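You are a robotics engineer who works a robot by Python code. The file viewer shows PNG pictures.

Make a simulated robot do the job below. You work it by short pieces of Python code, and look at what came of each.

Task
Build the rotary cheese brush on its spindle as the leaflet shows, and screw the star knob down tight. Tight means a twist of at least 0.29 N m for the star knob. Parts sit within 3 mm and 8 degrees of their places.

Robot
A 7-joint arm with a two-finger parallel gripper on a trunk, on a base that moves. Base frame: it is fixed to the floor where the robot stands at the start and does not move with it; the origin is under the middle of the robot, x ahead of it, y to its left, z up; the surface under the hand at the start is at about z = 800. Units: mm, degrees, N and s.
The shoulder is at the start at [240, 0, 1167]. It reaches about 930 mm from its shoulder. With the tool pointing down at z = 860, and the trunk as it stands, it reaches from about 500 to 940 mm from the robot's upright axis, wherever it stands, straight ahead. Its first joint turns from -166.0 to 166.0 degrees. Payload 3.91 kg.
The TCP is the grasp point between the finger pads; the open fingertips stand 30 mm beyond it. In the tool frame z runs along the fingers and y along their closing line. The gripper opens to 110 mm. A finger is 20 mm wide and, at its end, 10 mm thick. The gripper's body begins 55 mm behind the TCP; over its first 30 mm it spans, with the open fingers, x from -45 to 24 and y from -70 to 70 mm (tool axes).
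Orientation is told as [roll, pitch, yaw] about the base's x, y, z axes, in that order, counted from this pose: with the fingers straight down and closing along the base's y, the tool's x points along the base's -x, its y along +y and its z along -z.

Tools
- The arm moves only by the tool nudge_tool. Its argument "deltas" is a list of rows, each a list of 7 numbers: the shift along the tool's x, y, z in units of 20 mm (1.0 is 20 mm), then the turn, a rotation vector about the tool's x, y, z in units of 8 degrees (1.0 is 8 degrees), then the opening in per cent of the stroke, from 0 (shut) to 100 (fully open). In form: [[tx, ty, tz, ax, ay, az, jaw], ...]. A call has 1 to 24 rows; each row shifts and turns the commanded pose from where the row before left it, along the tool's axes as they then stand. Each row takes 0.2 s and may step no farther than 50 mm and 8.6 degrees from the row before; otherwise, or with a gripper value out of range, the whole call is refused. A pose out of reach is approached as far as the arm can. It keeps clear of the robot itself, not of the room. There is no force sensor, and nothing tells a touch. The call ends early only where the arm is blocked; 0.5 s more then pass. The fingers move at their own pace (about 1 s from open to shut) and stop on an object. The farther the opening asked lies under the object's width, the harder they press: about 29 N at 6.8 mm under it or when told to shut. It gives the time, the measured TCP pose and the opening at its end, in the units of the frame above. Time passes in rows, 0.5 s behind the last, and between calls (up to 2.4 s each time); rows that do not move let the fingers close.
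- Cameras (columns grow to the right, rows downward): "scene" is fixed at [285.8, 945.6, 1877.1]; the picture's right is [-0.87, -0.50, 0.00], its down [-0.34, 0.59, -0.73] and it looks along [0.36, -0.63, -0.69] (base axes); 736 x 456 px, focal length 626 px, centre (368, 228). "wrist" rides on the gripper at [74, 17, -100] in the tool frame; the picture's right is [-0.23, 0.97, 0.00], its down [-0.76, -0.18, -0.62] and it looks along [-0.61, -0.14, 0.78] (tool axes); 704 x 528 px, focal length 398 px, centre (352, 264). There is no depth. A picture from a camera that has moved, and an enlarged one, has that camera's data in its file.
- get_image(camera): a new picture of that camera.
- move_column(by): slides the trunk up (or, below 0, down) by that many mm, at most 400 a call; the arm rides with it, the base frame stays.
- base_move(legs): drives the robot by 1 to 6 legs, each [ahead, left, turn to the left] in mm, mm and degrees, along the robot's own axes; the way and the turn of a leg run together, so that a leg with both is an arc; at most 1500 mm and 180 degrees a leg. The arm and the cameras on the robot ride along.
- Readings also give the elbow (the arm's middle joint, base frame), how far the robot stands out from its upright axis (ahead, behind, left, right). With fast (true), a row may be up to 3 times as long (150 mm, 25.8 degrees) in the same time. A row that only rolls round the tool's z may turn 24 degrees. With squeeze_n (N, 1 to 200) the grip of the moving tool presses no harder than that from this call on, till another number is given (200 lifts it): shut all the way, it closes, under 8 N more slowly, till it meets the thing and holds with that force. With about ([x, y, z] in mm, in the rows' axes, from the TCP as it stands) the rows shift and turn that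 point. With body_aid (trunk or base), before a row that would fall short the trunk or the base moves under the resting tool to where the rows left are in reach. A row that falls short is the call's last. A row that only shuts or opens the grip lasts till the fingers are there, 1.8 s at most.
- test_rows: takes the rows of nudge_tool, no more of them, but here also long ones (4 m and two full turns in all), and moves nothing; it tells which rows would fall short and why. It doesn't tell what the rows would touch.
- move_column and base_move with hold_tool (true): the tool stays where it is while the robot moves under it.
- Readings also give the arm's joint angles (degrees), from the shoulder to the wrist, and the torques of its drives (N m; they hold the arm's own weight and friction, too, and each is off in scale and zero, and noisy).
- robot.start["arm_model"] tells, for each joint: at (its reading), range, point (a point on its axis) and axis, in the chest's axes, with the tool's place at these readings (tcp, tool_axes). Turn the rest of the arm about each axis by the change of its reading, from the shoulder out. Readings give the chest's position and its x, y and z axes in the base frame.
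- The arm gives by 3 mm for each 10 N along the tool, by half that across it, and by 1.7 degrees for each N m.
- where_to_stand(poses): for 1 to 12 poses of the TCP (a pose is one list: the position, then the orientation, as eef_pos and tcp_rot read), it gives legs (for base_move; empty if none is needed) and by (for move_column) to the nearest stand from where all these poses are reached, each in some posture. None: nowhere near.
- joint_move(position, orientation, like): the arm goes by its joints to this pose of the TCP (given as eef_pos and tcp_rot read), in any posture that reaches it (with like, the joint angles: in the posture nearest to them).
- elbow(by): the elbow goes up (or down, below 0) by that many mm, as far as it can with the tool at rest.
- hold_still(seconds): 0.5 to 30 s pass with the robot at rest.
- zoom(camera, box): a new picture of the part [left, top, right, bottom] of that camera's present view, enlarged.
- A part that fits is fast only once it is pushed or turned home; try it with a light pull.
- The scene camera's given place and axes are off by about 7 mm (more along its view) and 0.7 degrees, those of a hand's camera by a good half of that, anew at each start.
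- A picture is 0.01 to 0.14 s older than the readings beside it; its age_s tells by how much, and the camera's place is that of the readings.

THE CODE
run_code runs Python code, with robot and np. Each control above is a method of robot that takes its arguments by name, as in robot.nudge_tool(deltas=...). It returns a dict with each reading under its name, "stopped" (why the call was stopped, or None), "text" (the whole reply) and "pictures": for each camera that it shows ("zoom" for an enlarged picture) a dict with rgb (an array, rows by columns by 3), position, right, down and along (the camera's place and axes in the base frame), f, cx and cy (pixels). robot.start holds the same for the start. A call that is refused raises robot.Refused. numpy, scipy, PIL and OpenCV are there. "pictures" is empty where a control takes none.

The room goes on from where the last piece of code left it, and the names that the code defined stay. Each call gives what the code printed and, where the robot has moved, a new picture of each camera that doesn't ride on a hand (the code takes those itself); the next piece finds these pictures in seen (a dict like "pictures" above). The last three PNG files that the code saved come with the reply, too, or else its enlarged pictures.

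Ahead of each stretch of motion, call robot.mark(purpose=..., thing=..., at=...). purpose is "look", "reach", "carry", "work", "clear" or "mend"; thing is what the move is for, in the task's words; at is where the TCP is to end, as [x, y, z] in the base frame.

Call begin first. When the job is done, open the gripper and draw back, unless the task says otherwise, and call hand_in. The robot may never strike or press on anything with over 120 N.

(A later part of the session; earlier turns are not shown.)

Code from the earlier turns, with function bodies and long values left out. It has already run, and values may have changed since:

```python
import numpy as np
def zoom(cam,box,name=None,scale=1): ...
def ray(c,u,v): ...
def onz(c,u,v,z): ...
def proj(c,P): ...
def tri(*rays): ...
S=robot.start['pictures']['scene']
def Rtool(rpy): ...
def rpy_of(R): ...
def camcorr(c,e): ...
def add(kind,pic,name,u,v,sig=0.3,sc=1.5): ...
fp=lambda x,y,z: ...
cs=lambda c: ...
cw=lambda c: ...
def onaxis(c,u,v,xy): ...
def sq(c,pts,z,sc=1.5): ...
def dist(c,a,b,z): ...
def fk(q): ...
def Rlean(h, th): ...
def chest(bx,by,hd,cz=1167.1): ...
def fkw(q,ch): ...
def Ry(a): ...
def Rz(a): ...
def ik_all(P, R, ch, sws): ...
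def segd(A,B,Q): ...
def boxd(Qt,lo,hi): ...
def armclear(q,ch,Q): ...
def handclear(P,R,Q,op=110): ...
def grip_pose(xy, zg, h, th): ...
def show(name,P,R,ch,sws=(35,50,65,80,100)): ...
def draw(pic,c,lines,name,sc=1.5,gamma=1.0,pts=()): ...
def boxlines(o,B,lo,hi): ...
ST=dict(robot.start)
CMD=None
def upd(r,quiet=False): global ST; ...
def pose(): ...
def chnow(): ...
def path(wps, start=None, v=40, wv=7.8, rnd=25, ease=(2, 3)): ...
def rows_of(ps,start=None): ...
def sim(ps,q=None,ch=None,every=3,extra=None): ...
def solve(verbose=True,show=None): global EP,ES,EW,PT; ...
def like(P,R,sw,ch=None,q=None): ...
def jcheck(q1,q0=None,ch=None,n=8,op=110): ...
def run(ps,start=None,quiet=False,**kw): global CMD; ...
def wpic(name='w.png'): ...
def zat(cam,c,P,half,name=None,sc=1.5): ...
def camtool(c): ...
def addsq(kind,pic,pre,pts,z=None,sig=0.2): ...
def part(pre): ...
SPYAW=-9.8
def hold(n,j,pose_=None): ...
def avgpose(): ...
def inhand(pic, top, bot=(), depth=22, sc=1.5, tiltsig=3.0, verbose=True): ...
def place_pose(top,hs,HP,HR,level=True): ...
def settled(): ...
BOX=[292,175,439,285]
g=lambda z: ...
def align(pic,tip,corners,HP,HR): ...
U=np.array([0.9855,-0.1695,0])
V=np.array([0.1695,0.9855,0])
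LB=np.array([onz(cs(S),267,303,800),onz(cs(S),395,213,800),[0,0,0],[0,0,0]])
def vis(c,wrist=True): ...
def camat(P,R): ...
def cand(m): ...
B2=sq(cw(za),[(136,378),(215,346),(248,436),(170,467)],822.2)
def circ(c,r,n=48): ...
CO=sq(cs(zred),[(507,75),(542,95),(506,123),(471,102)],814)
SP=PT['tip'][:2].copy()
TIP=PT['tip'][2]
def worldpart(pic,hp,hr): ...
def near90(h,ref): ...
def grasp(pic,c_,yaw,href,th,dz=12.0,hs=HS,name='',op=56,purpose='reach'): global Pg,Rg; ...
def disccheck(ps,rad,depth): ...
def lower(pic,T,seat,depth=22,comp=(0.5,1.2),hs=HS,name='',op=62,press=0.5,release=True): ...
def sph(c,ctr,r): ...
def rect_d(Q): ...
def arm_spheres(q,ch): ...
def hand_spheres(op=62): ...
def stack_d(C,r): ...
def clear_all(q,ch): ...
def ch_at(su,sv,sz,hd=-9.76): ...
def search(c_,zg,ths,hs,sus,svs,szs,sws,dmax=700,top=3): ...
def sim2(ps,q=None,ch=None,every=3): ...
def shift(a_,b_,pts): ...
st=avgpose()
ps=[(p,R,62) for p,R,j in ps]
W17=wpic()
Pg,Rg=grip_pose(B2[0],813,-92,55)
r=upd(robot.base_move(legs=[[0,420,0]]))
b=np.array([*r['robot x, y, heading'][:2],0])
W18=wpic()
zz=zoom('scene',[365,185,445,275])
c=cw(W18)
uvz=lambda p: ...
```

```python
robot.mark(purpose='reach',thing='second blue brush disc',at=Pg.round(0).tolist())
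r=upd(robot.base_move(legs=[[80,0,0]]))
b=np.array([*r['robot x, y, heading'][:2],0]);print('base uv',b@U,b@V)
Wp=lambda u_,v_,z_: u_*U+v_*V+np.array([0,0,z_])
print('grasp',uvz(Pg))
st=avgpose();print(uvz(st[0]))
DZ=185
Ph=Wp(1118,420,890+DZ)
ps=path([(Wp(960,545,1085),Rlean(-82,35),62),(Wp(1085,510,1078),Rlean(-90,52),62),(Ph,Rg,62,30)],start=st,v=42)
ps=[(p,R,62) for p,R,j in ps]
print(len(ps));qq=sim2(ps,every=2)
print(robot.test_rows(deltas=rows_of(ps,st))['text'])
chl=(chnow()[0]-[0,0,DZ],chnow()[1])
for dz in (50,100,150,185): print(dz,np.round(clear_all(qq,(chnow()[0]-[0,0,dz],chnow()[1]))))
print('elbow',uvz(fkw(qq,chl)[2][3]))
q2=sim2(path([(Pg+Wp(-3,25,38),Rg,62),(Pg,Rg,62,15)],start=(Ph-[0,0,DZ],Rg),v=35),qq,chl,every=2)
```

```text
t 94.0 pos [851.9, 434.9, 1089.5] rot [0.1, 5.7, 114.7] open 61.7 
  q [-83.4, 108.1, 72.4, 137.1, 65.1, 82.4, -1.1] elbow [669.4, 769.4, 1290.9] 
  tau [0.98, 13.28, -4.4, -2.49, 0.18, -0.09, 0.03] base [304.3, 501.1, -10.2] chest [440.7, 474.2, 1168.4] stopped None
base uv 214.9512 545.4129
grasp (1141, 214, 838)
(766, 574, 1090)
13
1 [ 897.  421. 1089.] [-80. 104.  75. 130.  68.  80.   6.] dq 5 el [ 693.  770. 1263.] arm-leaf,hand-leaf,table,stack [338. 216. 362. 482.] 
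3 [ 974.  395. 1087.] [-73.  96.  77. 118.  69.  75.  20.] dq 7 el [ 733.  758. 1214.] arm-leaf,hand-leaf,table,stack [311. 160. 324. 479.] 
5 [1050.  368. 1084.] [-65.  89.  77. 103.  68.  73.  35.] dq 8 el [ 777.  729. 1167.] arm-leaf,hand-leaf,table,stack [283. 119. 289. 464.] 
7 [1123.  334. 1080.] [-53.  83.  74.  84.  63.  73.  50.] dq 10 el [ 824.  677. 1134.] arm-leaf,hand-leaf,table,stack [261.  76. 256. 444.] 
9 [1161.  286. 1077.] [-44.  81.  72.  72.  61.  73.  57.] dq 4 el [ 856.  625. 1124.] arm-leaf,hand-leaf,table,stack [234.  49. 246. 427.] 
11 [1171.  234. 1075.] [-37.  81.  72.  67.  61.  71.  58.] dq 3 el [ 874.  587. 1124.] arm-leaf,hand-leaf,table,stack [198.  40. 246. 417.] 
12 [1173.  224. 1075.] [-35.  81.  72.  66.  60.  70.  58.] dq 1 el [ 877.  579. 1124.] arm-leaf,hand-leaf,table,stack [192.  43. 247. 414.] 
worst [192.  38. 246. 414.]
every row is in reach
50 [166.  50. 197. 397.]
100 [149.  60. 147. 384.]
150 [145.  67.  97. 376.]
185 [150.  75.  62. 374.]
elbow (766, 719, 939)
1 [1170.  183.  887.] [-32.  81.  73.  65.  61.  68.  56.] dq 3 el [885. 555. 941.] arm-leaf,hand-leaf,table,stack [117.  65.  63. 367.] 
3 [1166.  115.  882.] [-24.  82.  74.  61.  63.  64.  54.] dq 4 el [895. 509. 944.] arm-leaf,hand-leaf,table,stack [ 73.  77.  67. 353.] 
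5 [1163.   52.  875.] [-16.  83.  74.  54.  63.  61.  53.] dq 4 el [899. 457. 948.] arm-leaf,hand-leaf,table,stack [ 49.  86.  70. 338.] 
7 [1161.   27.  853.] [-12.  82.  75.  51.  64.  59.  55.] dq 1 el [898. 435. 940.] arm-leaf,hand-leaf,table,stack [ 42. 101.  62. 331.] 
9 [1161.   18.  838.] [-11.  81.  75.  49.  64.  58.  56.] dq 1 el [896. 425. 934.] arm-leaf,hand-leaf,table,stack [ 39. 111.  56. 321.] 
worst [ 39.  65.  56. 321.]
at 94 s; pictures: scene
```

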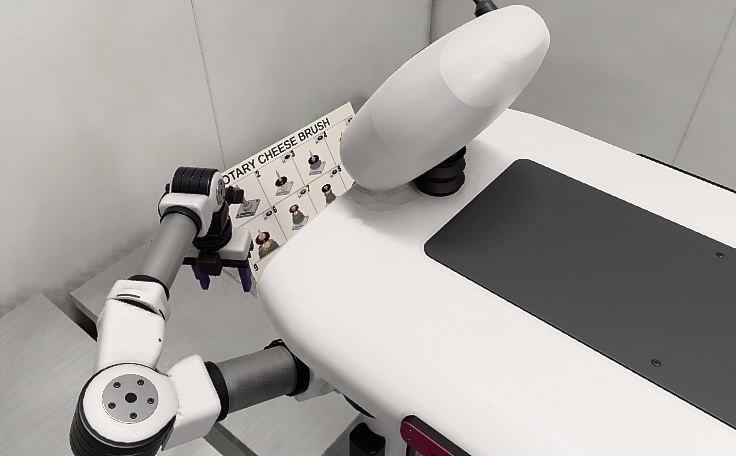

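```python
DZ=170
Ph=Wp(1130,285,900+DZ)
ps=path([(Wp(960,550,1085),Rlean(-82,35),62),(Wp(1095,520,1078),Rlean(-90,52),62),(Wp(1130,420,1072),Rg,62),(Ph,Rg,62,34)],start=st,v=42)
ps=[(p,R,62) for p,R,j in ps]
print(len(ps));qq=sim2(ps,every=3)
t_=robot.test_rows(deltas=rows_of(ps,st))['text'];print(t_)
chl=(chnow()[0]-[0,0,DZ],chnow()[1])
for dz in (50,100,130,170): print(dz,np.round(clear_all(qq,(chnow()[0]-[0,0,dz],chnow()[1]))))
print('elbow',uvz(fkw(qq,chl)[2][3]))
q2=sim2(path([(Pg+Wp(-2,8,25),Rg,62),(Pg,Rg,62,15)],start=(Ph-[0,0,DZ],Rg),v=35),qq,chl,every=2)
assert t_.startswith('every')
r=run(ps,st)
W19=wpic()
```

```text
17
2 [ 934.  411. 1088.] [-77. 100.  76. 125.  69.  77.  13.] dq 7 el [ 710.  767. 1239.] arm-leaf,hand-leaf,table,stack [326. 190. 352. 486.] 
5 [1047.  376. 1084.] [-66.  89.  77. 104.  68.  73.  35.] dq 8 el [ 772.  733. 1169.] arm-leaf,hand-leaf,table,stack [289. 126. 291. 465.] 
8 [1153.  327. 1078.] [-49.  82.  73.  75.  61.  75.  56.] dq 10 el [ 841.  652. 1129.] arm-leaf,hand-leaf,table,stack [263.  78. 252. 436.] 
11 [1182.  222. 1072.] [-34.  82.  72.  63.  60.  71.  59.] dq 4 el [ 880.  570. 1126.] arm-leaf,hand-leaf,table,stack [193.  52. 249. 412.] 
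14 [1168.  126. 1071.] [-25.  82.  73.  61.  62.  64.  54.] dq 3 el [ 894.  516. 1131.] arm-leaf,hand-leaf,table,stack [128.  48. 253. 398.] 
16 [1162.   89. 1070.] [-21.  83.  74.  60.  63.  62.  53.] dq 1 el [ 898.  491. 1134.] arm-leaf,hand-leaf,table,stack [108.  50. 256. 392.] 
worst [108.  46. 248. 392.]
every row is in reach
50 [ 72.  29. 206. 373.]
100 [ 50.  35. 156. 359.]
130 [ 46.  50. 126. 353.]
170 [ 52.  67.  86. 349.]
elbow (801, 636, 964)
1 [1161.   58.  882.] [-17.  82.  75.  56.  64.  60.  53.] dq 3 el [899. 465. 958.] arm-leaf,hand-leaf,table,stack [ 49.  80.  80. 341.] 
3 [1160.   23.  853.] [-12.  80.  75.  50.  64.  58.  56.] dq 2 el [896. 431. 948.] arm-leaf,hand-leaf,table,stack [ 39. 102.  70. 327.] 
5 [1161.   18.  838.] [-10.  79.  75.  49.  64.  58.  57.] dq 0 el [895. 424. 942.] arm-leaf,hand-leaf,table,stack [ 37. 111.  64. 320.] 
worst [ 37.  70.  64. 320.]
t 97.9 pos [1160.2, 87.6, 1069.5] rot [0.1, 54.8, 88.3] open 61.7 
  q [-21.3, 82.6, 73.6, 60.0, 64.0, 62.3, 52.0] elbow [896.7, 492.4, 1131.0] 
  tau [0.48, 27.5, -5.73, 2.2, -0.5, -0.81, 0.07] base [304.7, 501.0, -10.2] chest [440.7, 474.4, 1168.5] stopped None
  err [-1.7 -1.7 -0.5] [0.2, 0.05, 0.22]
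at 98 s; pictures: scene, w.png
```

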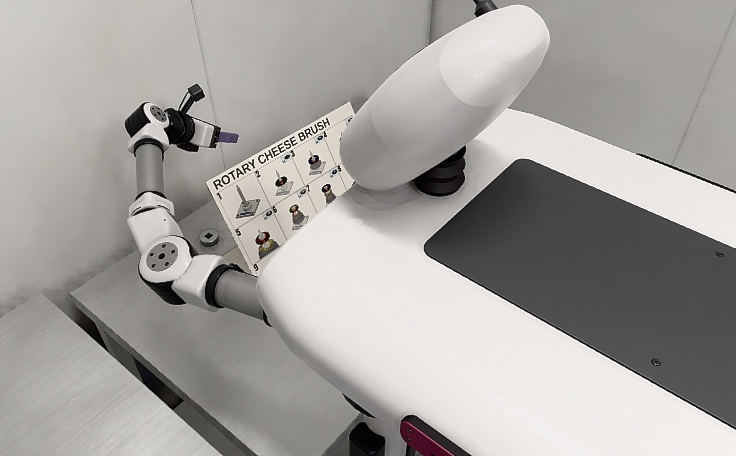

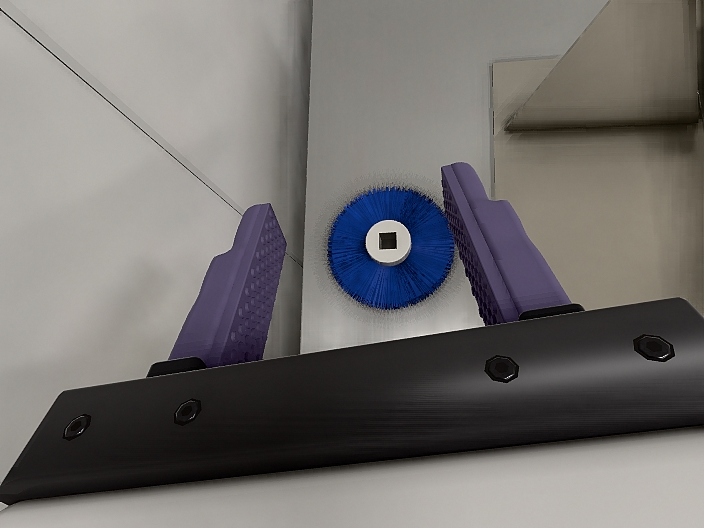

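```python
c=cw(W19)
draw(W19,c,[[LB[0],LB[1],LB[2],LB[3]*0.3+LB[2]*0.7],circ(B2[0],22)],'l1.png')
print('camera',uvz(c['position']),'top edge px',[proj(c,LB[2]+t*(LB[3]-LB[2])).round(0).tolist() for t in (0,0.25,0.5,0.7)])
print('gusset tip',uvz(onz(c,505,131,803)),'base corner',uvz(onz(c,493,62,803)),'table back',uvz(onz(c,312,0,800)),uvz(onz(c,301,350,800)))
# wall seam is vertical: intersect with the scene camera's view of it
def plane(c,a,b):
    p,d1=ray(c,*a);_,d2=ray(c,*b);n=np.cross(d1,d2);return n/np.linalg.norm(n),p
n1,p1=plane(c,(0,6),(245,216));n2,p2=plane(cs(S),(192,0),(224,160))
X=np.linalg.solve(np.array([n1,n2,[0,0,1]]),[n1@p1,n2@p2,1000]);print('wall seam',uvz(X))
za=zat('wrist',c,B2[0],44,'l2.png')
zz=zoom('scene',[110,70,290,280])
Cq,rq=arm_spheres(np.array(ST['joint angles']),chnow())
draw(zz,cs(zz),[[LB[0],LB[1],LB[2],LB[3],LB[0]]]+[sph(cs(zz),a_,b_) for a_,b_ in zip(Cq,rq)],'l3.png')
```

```text
camera (1112, 320, 1186) top edge px [[660.0, -359.0], [692.0, -211.0], [737.0, -4.0], [787.0, 231.0]]
gusset tip (1022, 75, 803) base corner (1026, -12, 803) table back (1237, -145, 800) (1234, 296, 800)
wall seam (1278, 174, 1000)
at 98 s; pictures: l1.png, l2.png, l3.png
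```

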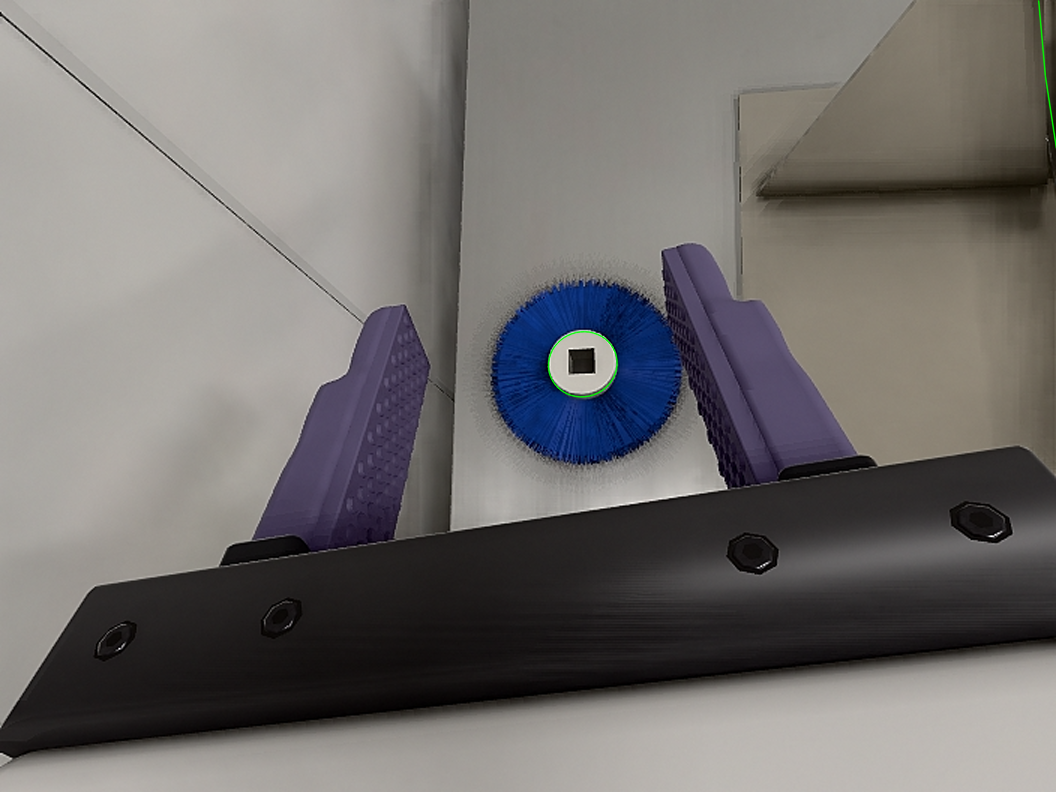

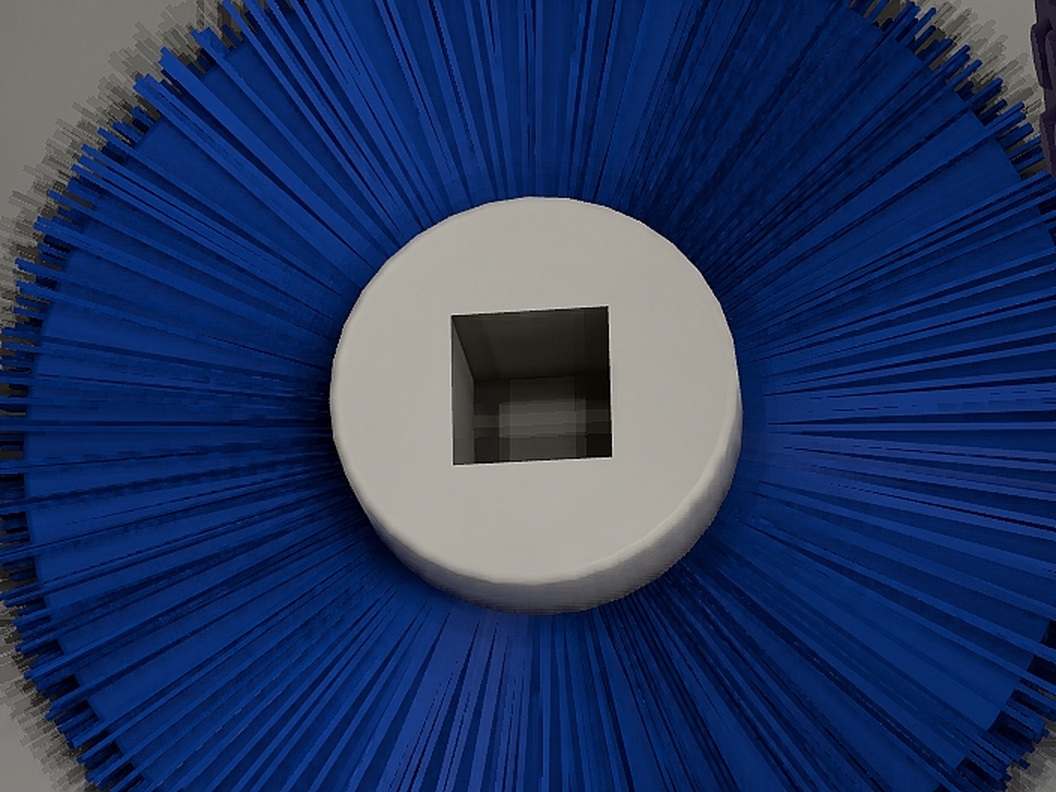

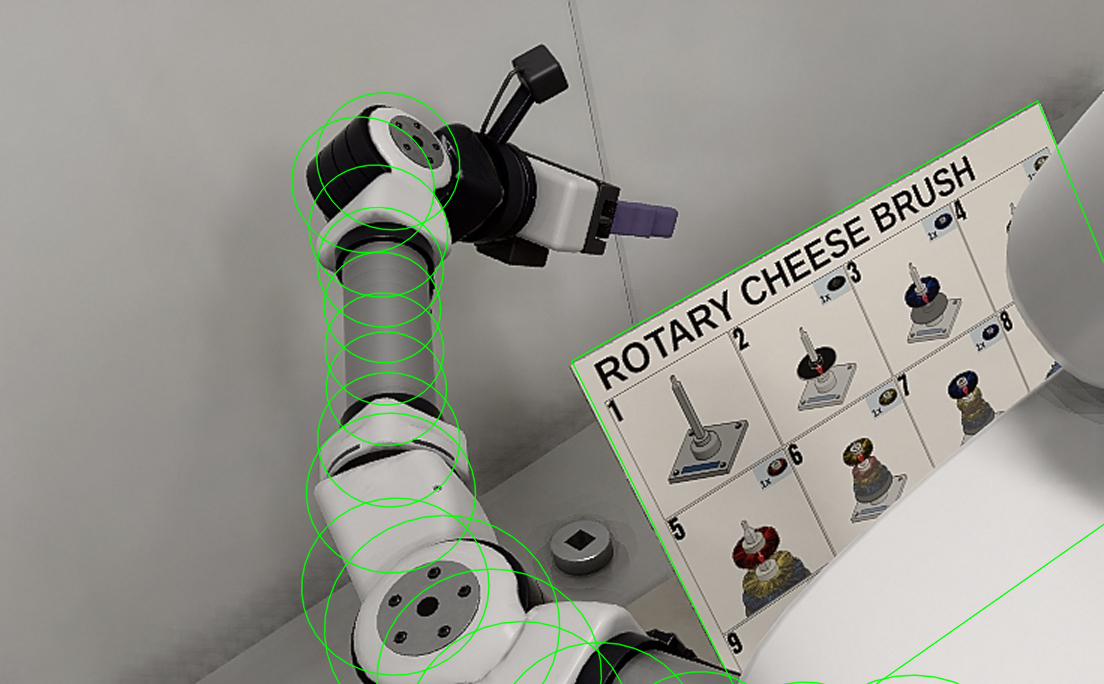

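```python
B2=sq(cw(za),[(451,315),(609,306),(613,456),(453,465)],822.3);print(B2)
for dz in (30,50,70,100,130,170): print(dz,np.round(clear_all(np.array(ST['joint angles']),(chnow()[0]-[0,0,dz],chnow()[1]))))
robot.mark(purpose='reach',thing='second blue brush disc',at=Pg.round(0).tolist())
r=upd(robot.move_column(by=-170))
W20=wpic()
za=zat('wrist',cw(W20),B2[0],50,'l1.png');print(camtool(za)[0],rpy_of(camtool(za)[1]))
```

```text
(array([1160.2,   -1.9,  822.3]), -9.7, array([17. , 17. , 16.9, 17. ]))
30 [ 85.  35. 224. 380.]
50 [ 71.  29. 204. 373.]
70 [ 60.  27. 184. 367.]
100 [ 50.  35. 154. 359.]
130 [ 45.  50. 124. 353.]
170 [ 52.  67.  84. 349.]
t 100.8 pos [1158.7, 88.6, 899.5] rot [0.1, 55.0, 88.2] open 61.7 
  q [-21.4, 82.5, 73.6, 60.2, 64.0, 62.2, 51.9] elbow [895.9, 493.1, 962.5] 
  tau [1.03, 26.95, -5.61, 2.11, -0.37, -0.89, 0.05] base [304.7, 501.0, -10.2] chest [440.2, 474.3, 999.9] stopped None
[1161.6   89.   899. ] [ 0.1 54.9 88.3]
at 101 s; pictures: scene, w.png, l1.png
```

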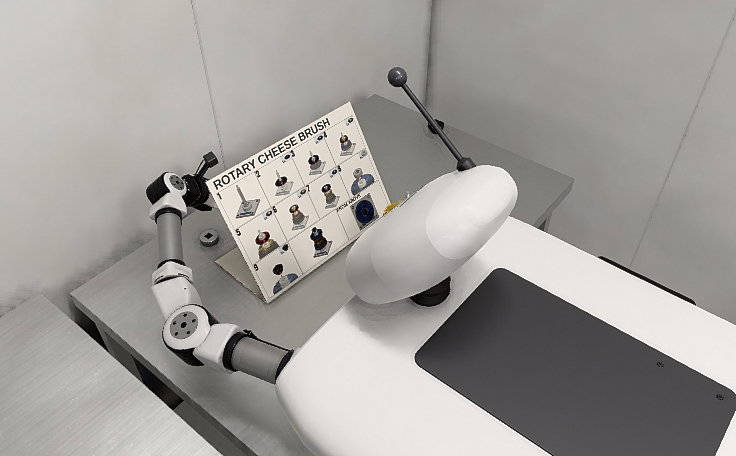

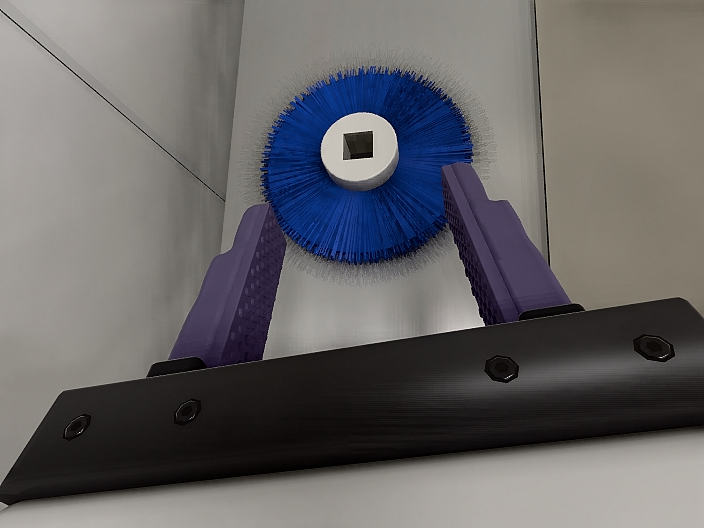

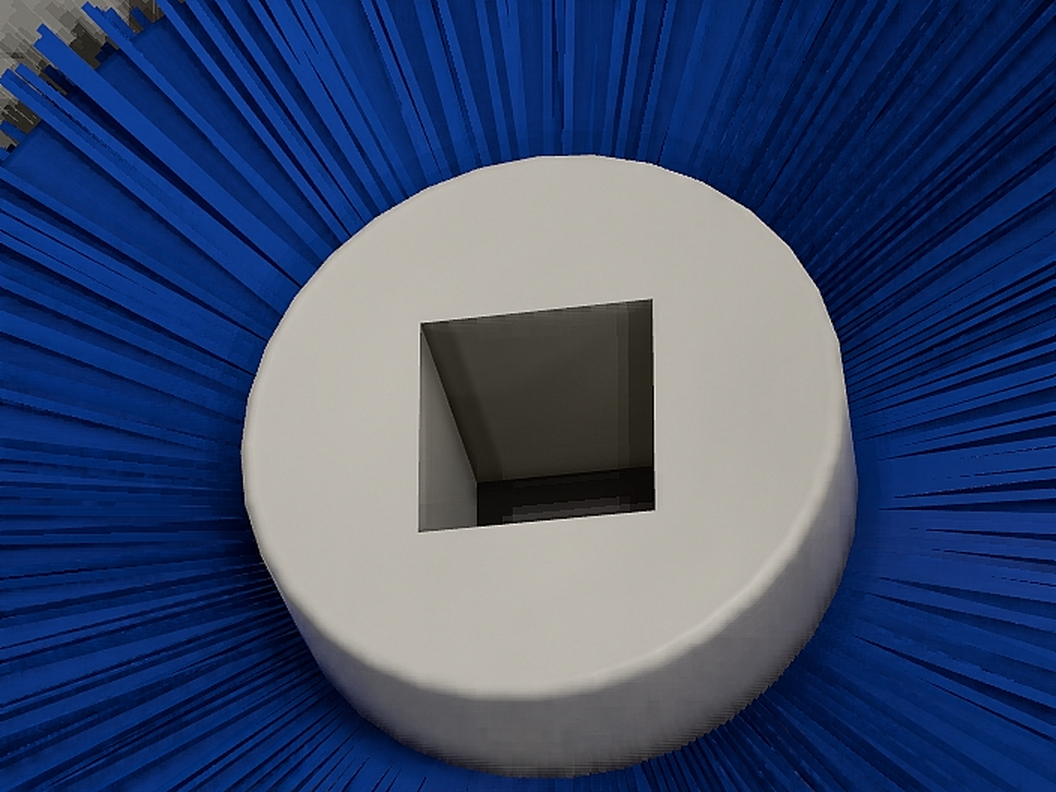

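```python
hp,hr=inhand(za,[(420,323),(653,298),(655,510),(418,533)],[(495,481),(640,467),(477,500),(476,520)],depth=22,tiltsig=0.3)
c_,y_=worldpart(za,hp,hr)
st=camtool(za)
Pg,Rg=grip_pose(c_+0.6*np.array([0,-1,0]),c_[2]-9.8,-92,55)
ps=path([(Pg+Wp(-1,6,22),Rg,58,28),(Pg+[0,0,10],Rg,56,14),(Pg,Rg,56,8)],start=st,rnd=15)
ps=[(p,R,56) for p,R,j in ps]+[(Pg,Rg,56),(Pg,Rg,0)]
qq=sim2(ps,every=0);t_=robot.test_rows(deltas=rows_of(ps,st))['text'];print(t_);assert t_.startswith('every')
robot.mark(purpose='reach',thing='second blue brush disc',at=Pg.round(0).tolist())
r=run(ps,st)
print(np.round(clear_all(np.array(ST['joint angles']),chnow())))
zb=zoom('wrist',BOX,'l1.png',1.5);print(camtool(zb)[0])
```

```text
hub top [1160.09   -0.74  822.33] tilt [-0.02  0.16] yaw -9.6 in tool [-11.12  -1.37 117.51] rms 0.27
worst [ 35.  71.  63. 317.]
every row is in reach
t 103.3 pos [1159.3, 14.2, 839.0] rot [0.0, 55.1, 87.4] open 42.7 
  q [-10.0, 79.0, 74.2, 48.2, 64.7, 58.2, 57.7] elbow [892.9, 419.6, 941.6] 
  tau [0.83, 27.22, -4.48, 2.3, -0.25, 0.0, 0.01] base [304.7, 501.0, -10.2] chest [440.2, 474.3, 999.9] stopped None
  err [-1.4 -2.2  1.1] [-0.1, 0.0, -0.6]
[ 36. 111.  63. 317.]
[1161.6   16.3  838.7]
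at 103 s; pictures: scene, l1.png
```

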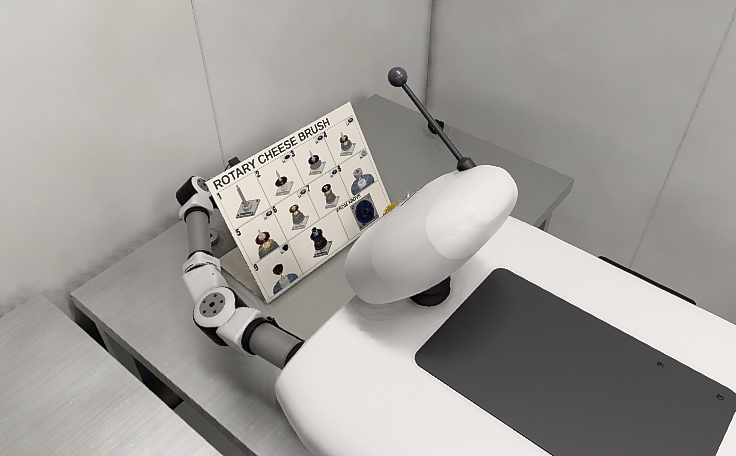

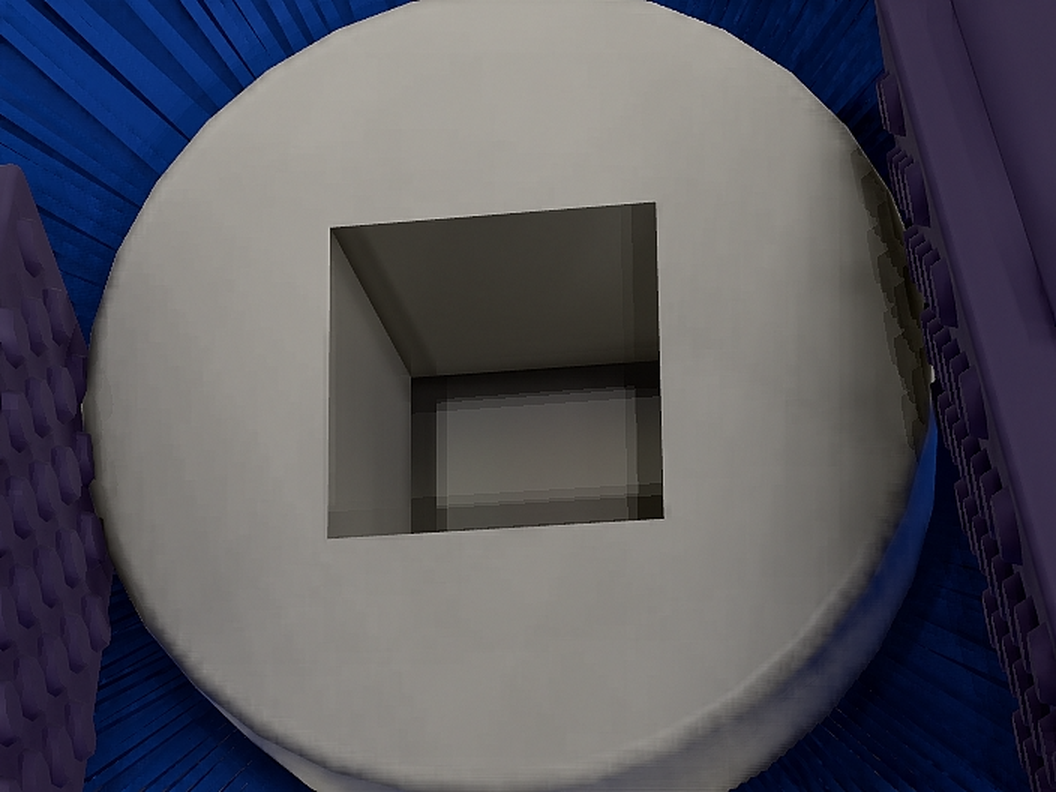

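```python
HP,HR=inhand(zb,[(330,227),(656,202),(664,518),(327,538)],[(430,376),(645,361),(411,395),(412,520)],depth=22,tiltsig=1)
st=(CMD[0]+[-0.3,-1,0.5],CMD[1])
Pb=st[0]+Wp(-5,105,45)
ps=path([(st[0]+Wp(0,6,22),st[1],0,12),(Pb,st[1],0,24)],start=st)
ps=[(p,R,0) for p,R,j in ps]
qq=sim2(ps,every=2)
for dz in (30,60,100,130,170): print(dz,np.round(clear_all(qq,(chnow()[0]+[0,0,dz],chnow()[1]))))
robot.mark(purpose='carry',thing='second blue brush disc',at=[718,25,1002])
r=run(ps,st)
zc=zoom('wrist',BOX,'l1.png',1.5);print(camtool(zc)[0])
CP=[(330,227),(656,202),(327,538)];print(shift(zb,zc,CP))
```

```text
hub top [1161.07   -0.6   822.48] tilt [-0.07  0.2 ] yaw -10.01 in tool [-3.63 -0.17 23.11] rms 0.29
1 [1161.   19.  851.] [-11.  80.  74.  49.  65.  59.  56.] dq 1 el [895. 425. 947.] arm-leaf,hand-leaf,table,stack [ 36. 104.  70. 321.] 
3 [1165.   48.  867.] [-15.  81.  74.  53.  64.  60.  55.] dq 3 el [897. 450. 951.] arm-leaf,hand-leaf,table,stack [ 50.  93.  74. 337.] 
5 [1170.   93.  877.] [-20.  81.  73.  57.  64.  63.  56.] dq 3 el [896. 486. 952.] arm-leaf,hand-leaf,table,stack [ 70.  86.  74. 347.] 
7 [1173.  120.  883.] [-23.  81.  73.  59.  63.  64.  56.] dq 1 el [894. 505. 953.] arm-leaf,hand-leaf,table,stack [ 80.  81.  75. 353.] 
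worst [ 35.  81.  65. 318.]
30 [ 71.  67. 105. 355.]
60 [ 69.  51. 135. 360.]
100 [ 79.  33. 175. 370.]
130 [ 92.  31. 205. 379.]
170 [115.  43. 245. 395.]
t 106.0 pos [1171.4, 121.3, 884.5] rot [0.0, 55.1, 87.4] open 42.7 
  q [-23.8, 80.7, 72.8, 59.2, 63.4, 64.6, 56.1] elbow [896.1, 507.6, 949.5] 
  tau [1.02, 29.4, -6.23, 1.81, -0.68, -0.68, 0.01] base [304.7, 501.0, -10.2] chest [440.4, 474.3, 999.9] stopped None
  err [-1.9  1.5  1.1] [-0.1, 0.0, -0.6]
[1173.1  120.4  883.2]
[[0.09, -0.01], [0.14, 0.06], [0.06, -0.23]]
at 106 s; pictures: scene, l1.png
```

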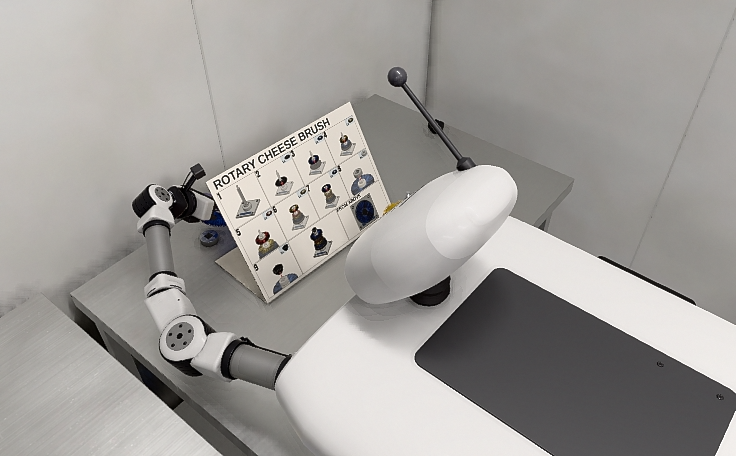

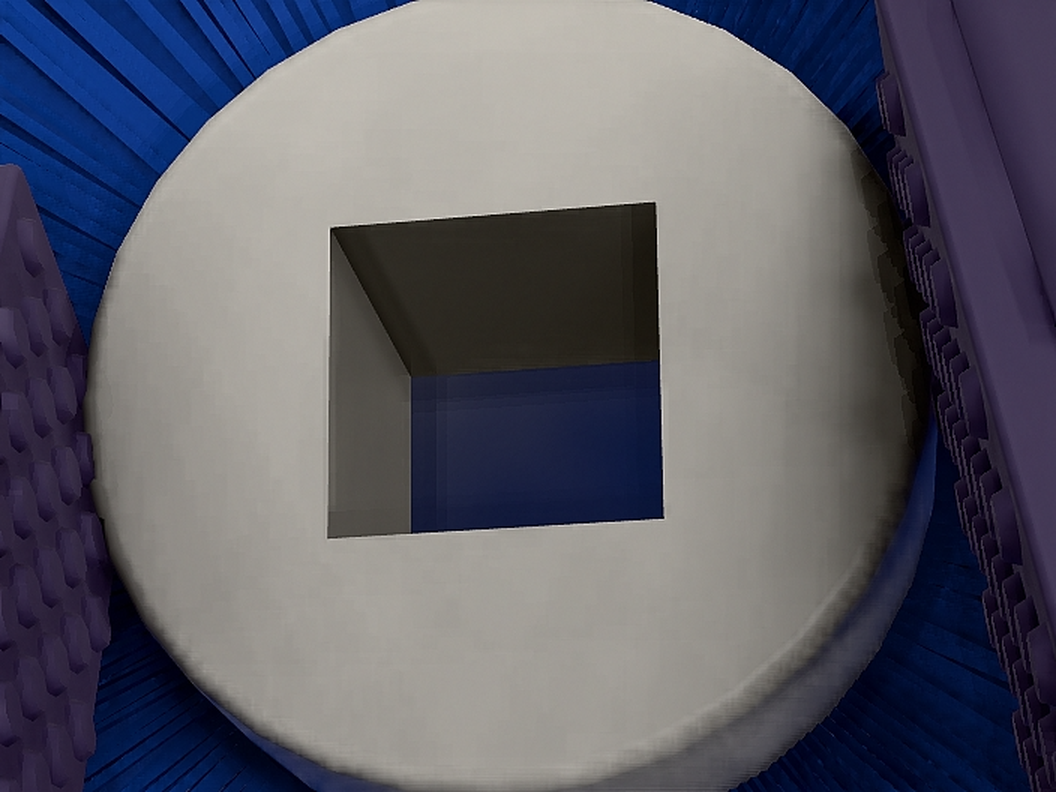

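```python
print(ST['trunk travel left (down, up)'])
r=upd(robot.move_column(by=float(min(168,ST['trunk travel left (down, up)'][1]))))
st=avgpose()
Pa,Ra=place_pose([*SP,TIP+24+4],-92,HP,HR);print(Pa,rpy_of(Ra))
ps=path([(st[0]+Wp(0,0,85),st[1],0,28),(Wp(880,225,1140),Ra,0),(Pa+Wp(40,15,30),Ra,0),(Pa+[0,0,12],Ra,0,22),(Pa,Ra,0,10)],start=st,v=36,wv=6)
ps=[(p,R,0) for p,R,j in ps]
print(len(ps));qq=sim2(ps,every=2);disccheck(ps,65,24)
t_=robot.test_rows(deltas=rows_of(ps+[(Pa-[0,0,60],Ra,0)],st))['text'];print(t_)
zc=zoom('wrist',BOX);print(shift(zb,zc,CP))
```

```text
[-513.0, 169.0]
t 108.8 pos [1171.6, 120.5, 1052.8] rot [0.0, 55.1, 87.4] open 42.7 
  q [-23.9, 81.4, 73.6, 59.1, 62.2, 64.3, 56.3] elbow [892.1, 507.1, 1121.4] 
  tau [0.96, 29.15, -6.43, 2.29, -0.67, -0.66, -0.12] base [304.8, 501.0, -10.2] chest [442.5, 473.3, 1163.1] stopped None
[ 717.8   25.3 1060.3] [-0.4 55.1 87.5]
20
1 [1172.  121. 1085.] [-24.  84.  73.  59.  61.  66.  54.] dq 2 el [ 898.  506. 1138.] arm-leaf,hand-leaf,table,stack [137.  62. 260. 394.] 
3 [1161.  119. 1132.] [-24.  88.  71.  61.  60.  67.  50.] dq 3 el [ 898.  511. 1161.] arm-leaf,hand-leaf,table,stack [168.  80. 284. 398.] 
5 [1096.  107. 1138.] [-31.  88.  73.  80.  63.  60.  39.] dq 9 el [ 890.  551. 1159.] arm-leaf,hand-leaf,table,stack [157.  52. 281. 409.] 
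7 [1026.   94. 1139.] [-35.  89.  76.  96.  67.  54.  27.] dq 7 el [ 881.  578. 1166.] arm-leaf,hand-leaf,table,stack [156.  55. 288. 401.] 
9 [ 955.   82. 1139.] [-38.  92.  78. 109.  72.  47.  15.] dq 6 el [ 875.  593. 1184.] arm-leaf,hand-leaf,table,stack [180.  63. 306. 357.] 
11 [ 886.   67. 1133.] [-38.  97.  80. 120.  80.  40.  -0.] dq 8 el [ 872.  594. 1210.] arm-leaf,hand-leaf,table,stack [212. 104. 319. 316.] 
13 [ 820.   50. 1111.] [-36. 101.  84. 128.  94.  34. -20.] dq 11 el [ 874.  576. 1235.] arm-leaf,hand-leaf,table,stack [244. 143. 328. 265.] 
15 [ 759.   34. 1090.] [-30. 100.  86. 135. 112.  37. -40.] dq 9 el [ 886.  542. 1229.] arm-leaf,hand-leaf,table,stack [281. 179. 326. 225.] 
17 [ 723.   26. 1072.] [-25.  97.  88. 138. 122.  42. -49.] dq 4 el [ 895.  515. 1209.] arm-leaf,hand-leaf,table,stack [268. 199. 320. 205.] 
19 [ 718.   25. 1060.] [-25.  96.  89. 139. 125.  43. -51.] dq 1 el [ 897.  510. 1198.] arm-leaf,hand-leaf,table,stack [261. 197. 317. 196.] 
worst [121.  47. 247. 196.]
(to axis, over tip, to leaflet) [(399, 6, 62), (399, 29, 60), (399, 56, 61), (388, 76, 59), (358, 81, 43), (322, 82, 37), (286, 82, 38), (250, 82, 38), (215, 83, 38), (179, 83, 41), (143, 83, 58), (108, 76, 81), (74, 66, 101), (40, 55, 121), (7, 44, 140), (-23, 33, 157), (-45, 24, 169), (-60, 16, 177), (-65, 8, 176), (-65, 4, 174)]
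every row is in reach
[[0.42, -0.22], [0.18, 0.14], [-0.03, -0.21]]
at 109 s; pictures: scene, 197_zoom.png
```

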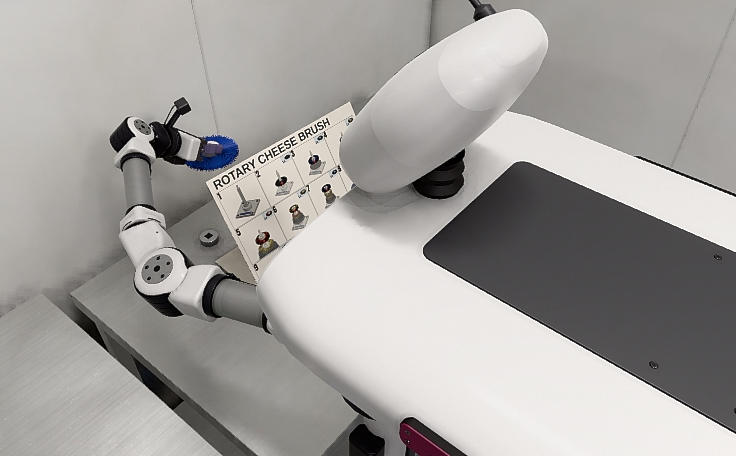

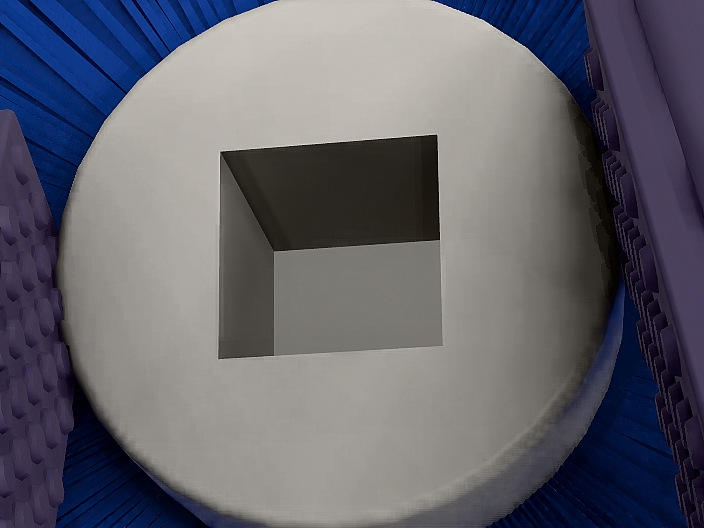

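```python
robot.mark(purpose='carry',thing='second blue brush disc',at=[718,25,1002])
r=run(ps,st)
za=zoom('wrist',BOX,'l1.png',1.5)
print(camtool(za)[0],rpy_of(camtool(za)[1]),proj(cw(za),PT['tip'])*1.5,shift(zb,za,CP))
draw(za,cw(za),[circ(PT['tip'],4),circ(PT['tip']-[0,0,1],5)],'l2.png')
```

```text
t 113.1 pos [717.1, 21.8, 1060.3] rot [-0.5, 55.0, 87.5] open 42.7 
  q [-24.1, 93.6, 88.9, 138.2, 125.6, 44.8, -49.5] elbow [896.8, 506.5, 1186.7] 
  tau [0.64, 14.86, -6.1, -0.23, 0.64, -0.98, 0.02] base [304.7, 501.0, -10.2] chest [442.3, 473.3, 1163.2] stopped None
  err [-0.7 -3.5  0. ] [0.1, -0.08, 0.15]
[ 716.7   23.9 1058.9] [-0.4 55.  87.6] [552.5 552.2] [[0.41, 0.3], [0.28, 0.26], [0.64, -0.02]]
at 113 s; pictures: scene, l1.png, l2.png
```

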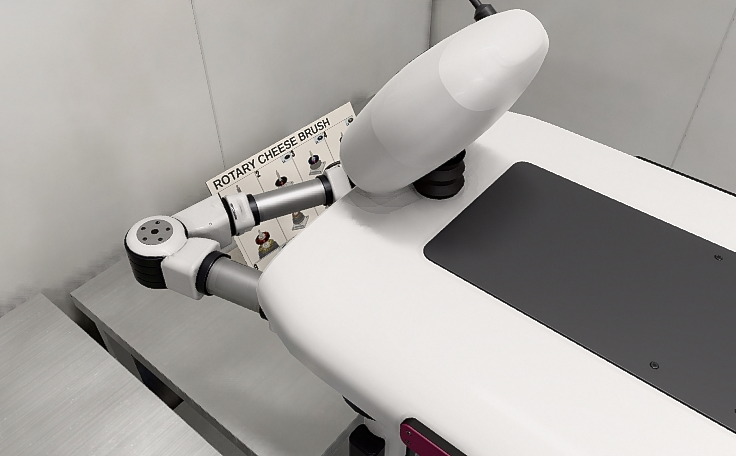

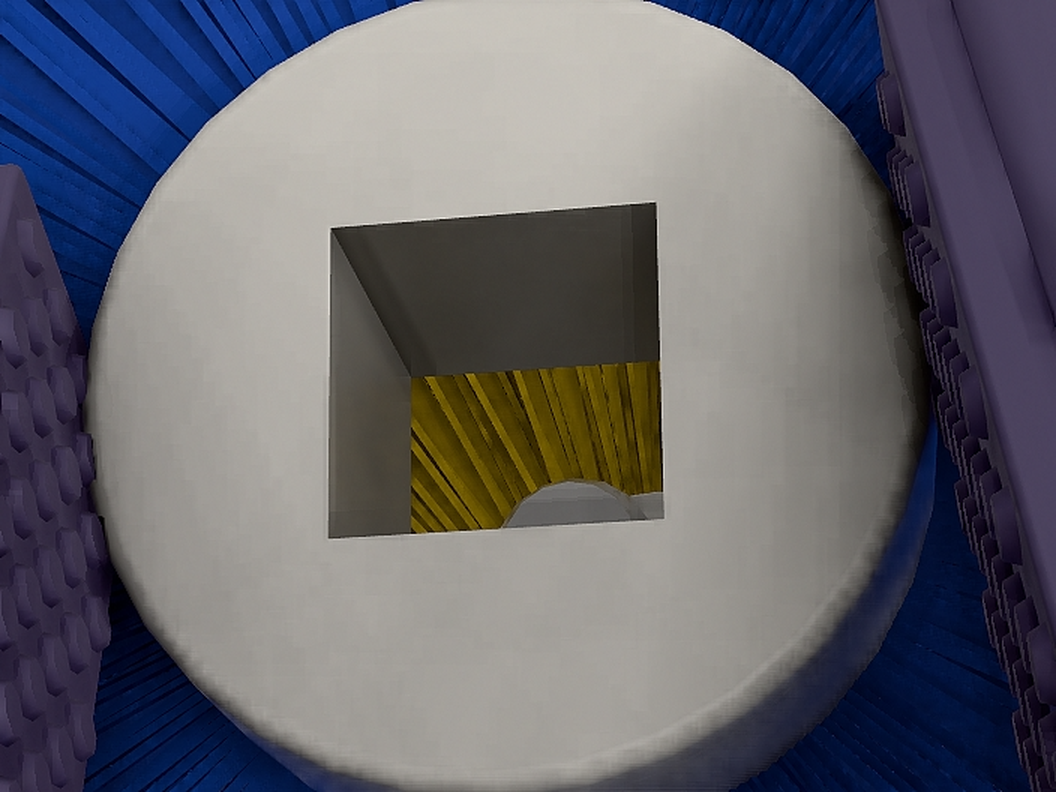

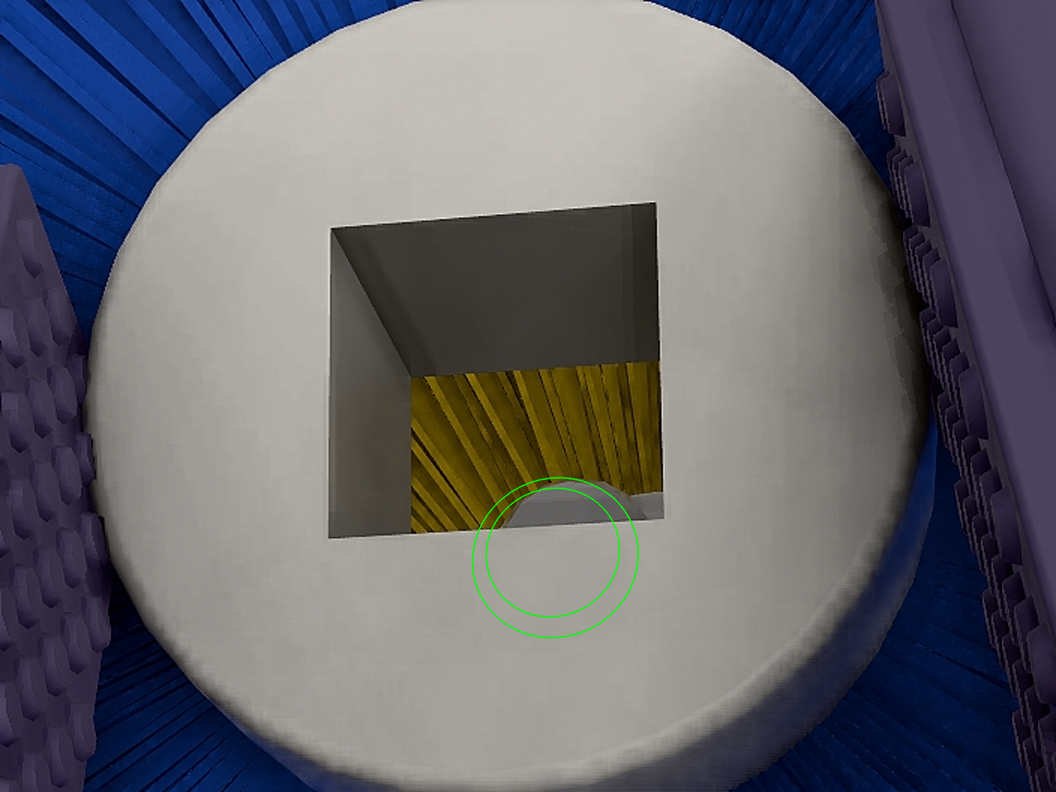

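```python
T,yw=align(za,(569,549),[],HP,HR)
r=lower(za,T,962,depth=24,hs=-92,name='second blue brush disc',press=-0.5,comp=(0,0))
W21=wpic();print(camtool(W21)[0])
```

```text
tip [ 716.4     8.41 1016.07] hub top [ 716.32    7.08 1042.64] hub axis [-0.001, -0.002, 1.0] yaw spindle None hub -9.586055508616354 side None cam above tip [-13.06  54.16 160.63]
descent 61.6 camera over tip at end 104.5
t 116.2 pos [718.3, 24.6, 1004.5] rot [-0.2, 55.0, 87.9] open 62.3 
  q [-24.5, 86.6, 97.8, 137.7, 136.9, 43.7, -49.6] elbow [894.2, 510.3, 1143.5] 
  tau [1.08, 15.18, -6.14, 1.69, 0.53, -0.67, -0.06] base [304.8, 501.0, -10.2] chest [441.8, 475.0, 1170.2] stopped None
  err [ 1.5 -0.7  1.8] [0.1, 0.09, 0.3]
[ 720.1   25.4 1004.1]
at 116 s; pictures: scene, w.png
```

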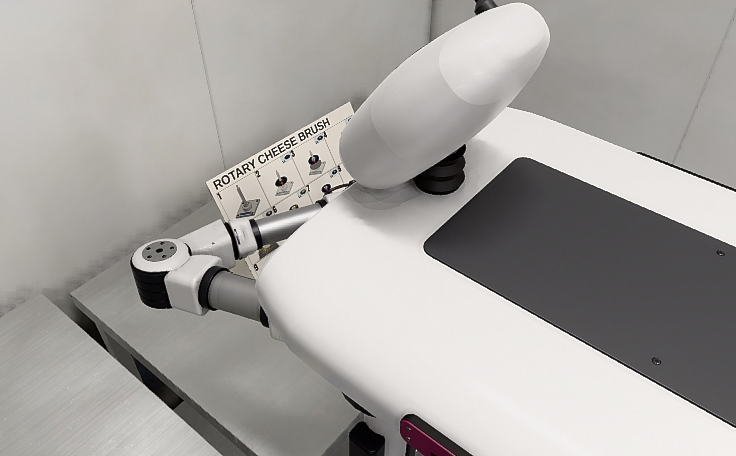

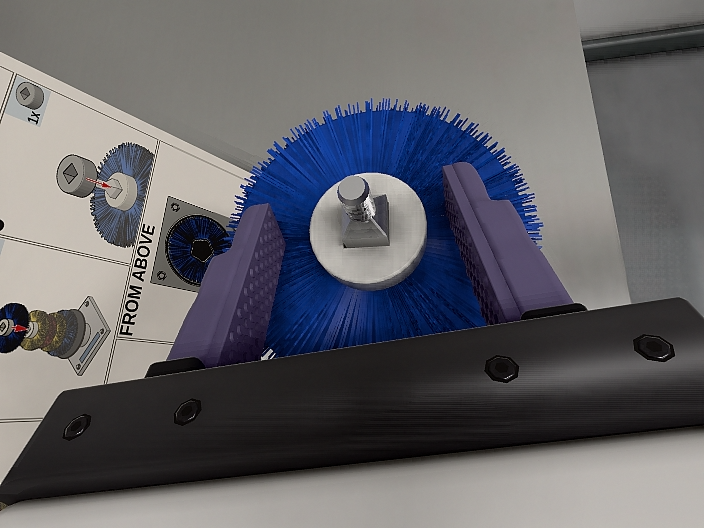

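```python
STK=986
HSC=-88
Pg,Rg=grip_pose(CO[0],801.5,HSC+CO[1]-SPYAW,35);Ppre=Pg+[0,0,50]
st=avgpose()
ps=path([(st[0]+Wp(0,10,30),st[1],62,20),(st[0]+Wp(25,70,55),Rlean(-90,52),62),(Wp(880,420,1040),Rlean(-85,42),62),(Wp(1040,510,985),Rg,62),(Wp(1120,450,920),Rg,62),(Ppre+Wp(0,8,12),Rg,62),(Ppre,Rg,62,20)],start=st,v=44)
ps=[(p,R,62) for p,R,j in ps]
print(len(ps));qq=sim2(ps,every=2)
q_=np.array(ST['joint angles']);out=[]
for p in ps:
    q_=sim([p],q_,every=0);out.append(uvz(fkw(q_,chnow())[2][3]))
print(out[::2])
qq=sim2(path([(Pg,Rg,62)],start=(Ppre,Rg)),qq)
t_=robot.test_rows(deltas=rows_of(ps+[(Pg,Rg,62)],st))['text'];print(t_)
```

```text
21
1 [ 722.   34. 1025.] [-26.  89.  95. 139. 133.  44. -49.] dq 3 el [ 896.  521. 1164.] arm-leaf,hand-leaf,table,stack [248. 177. 285. 157.] 
3 [ 754.   84. 1054.] [-37.  98.  91. 142. 119.  38. -43.] dq 8 el [ 875.  584. 1219.] arm-leaf,hand-leaf,table,stack [285. 176. 329. 215.] 
5 [ 811.  143. 1053.] [-50. 105.  92. 140.  99.  30. -22.] dq 12 el [ 831.  650. 1265.] arm-leaf,hand-leaf,table,stack [255. 141. 343. 265.] 
7 [ 872.  201. 1047.] [-59. 104.  92. 135.  79.  33.   3.] dq 12 el [ 798.  697. 1253.] arm-leaf,hand-leaf,table,stack [227. 100. 339. 318.] 
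9 [ 933.  256. 1039.] [-64.  99.  91. 126.  70.  43.  20.] dq 7 el [ 778.  724. 1227.] arm-leaf,hand-leaf,table,stack [216.  57. 332. 374.] 
11 [1006.  289. 1019.] [-62.  96.  93. 113.  66.  50.  31.] dq 7 el [ 791.  716. 1205.] arm-leaf,hand-leaf,table,stack [197.  29. 325. 418.] 
13 [1081.  314.  994.] [-56.  93.  94.  97.  64.  57.  42.] dq 8 el [ 816.  691. 1186.] arm-leaf,hand-leaf,table,stack [186.  47. 307. 447.] 
15 [1140.  296.  958.] [-46.  89.  96.  81.  64.  59.  48.] dq 8 el [ 851.  642. 1162.] arm-leaf,hand-leaf,table,stack [156.  63. 281. 430.] 
17 [1174.  240.  916.] [-35.  85.  97.  68.  65.  57.  51.] dq 6 el [ 880.  576. 1136.] arm-leaf,hand-leaf,table,stack [107.  57. 238. 409.] 
19 [1167.  186.  887.] [-29.  83.  98.  65.  67.  53.  48.] dq 2 el [ 889.  539. 1122.] arm-leaf,hand-leaf,table,stack [ 58.  52. 210. 397.] 
20 [1166.  182.  882.] [-28.  83.  99.  65.  67.  53.  48.] dq 1 el [ 890.  535. 1119.] arm-leaf,hand-leaf,table,stack [ 54.  53. 205. 395.] 
worst [ 54.  29. 205. 142.]
[(797, 657, 1149), (785, 688, 1188), (736, 757, 1246), (686, 803, 1266), (653, 837, 1239), (647, 845, 1216), (671, 831, 1195), (707, 802, 1175), (753, 746, 1147), (780, 695, 1128), (786, 678, 1119)]
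2 [1166.  182.  832.] [-27.  78. 100.  60.  68.  51.  52.] dq 1 el [ 887.  523. 1091.] arm-leaf,hand-leaf,table,stack [ 67.  78. 154. 389.] 
worst [ 56.  60. 154. 389.]
every row is in reach
at 116 s; pictures: scene
```

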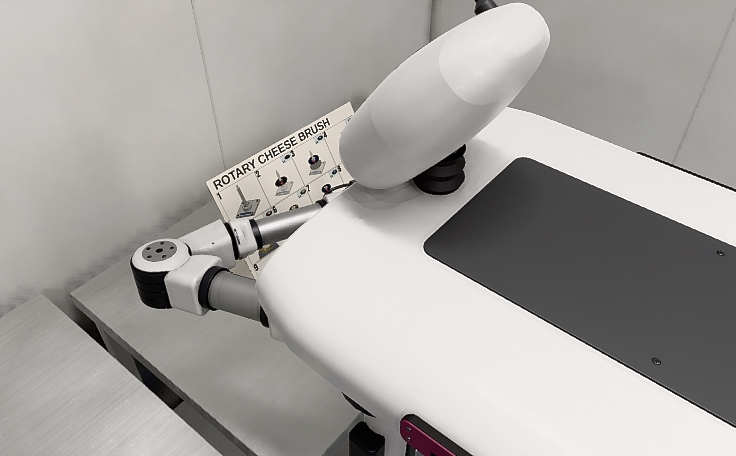

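```python
ps=path([(st[0]+Wp(0,10,30),st[1],62,20),(st[0]+Wp(25,75,55),Rlean(-90,52),62),(Wp(900,475,1040),Rlean(-85,40),62),(Wp(1050,520,985),Rg,62),(Wp(1122,450,920),Rg,62),(Ppre+Wp(0,8,12),Rg,62),(Ppre,Rg,62,20)],start=st,v=44)
ps=[(p,R,62) for p,R,j in ps]
print(len(ps));qq=sim2(ps,every=0)
robot.mark(purpose='reach',thing='steel ring',at=Pg.round(0).tolist())
r=run(ps,st)
print(np.round(clear_all(np.array(ST['joint angles']),chnow())))
W22=wpic()
za=zat('wrist',cw(W22),CO[0],50,'l1.png');print(camtool(za)[0],rpy_of(camtool(za)[1]))
```

```text
21
worst [ 54.  52. 205. 142.]
t 121.0 pos [1163.9, 179.2, 881.7] rot [-0.2, 35.0, 95.1] open 62.3 
  q [-28.7, 82.1, 97.2, 65.1, 68.8, 53.7, 47.6] elbow [889.5, 535.8, 1113.7] 
  tau [0.39, 26.46, -6.13, 0.99, -0.22, -0.68, -0.01] base [304.7, 501.0, -10.2] chest [440.7, 473.9, 1167.8] stopped None
  err [-2.2 -2.4 -0.1] [0.01, -0.16, -0.09]
[ 53.  52. 205. 394.]
[1165.8  180.4  880. ] [-0.2 35.2 95.1]
at 121 s; pictures: scene, w.png, l1.png
```

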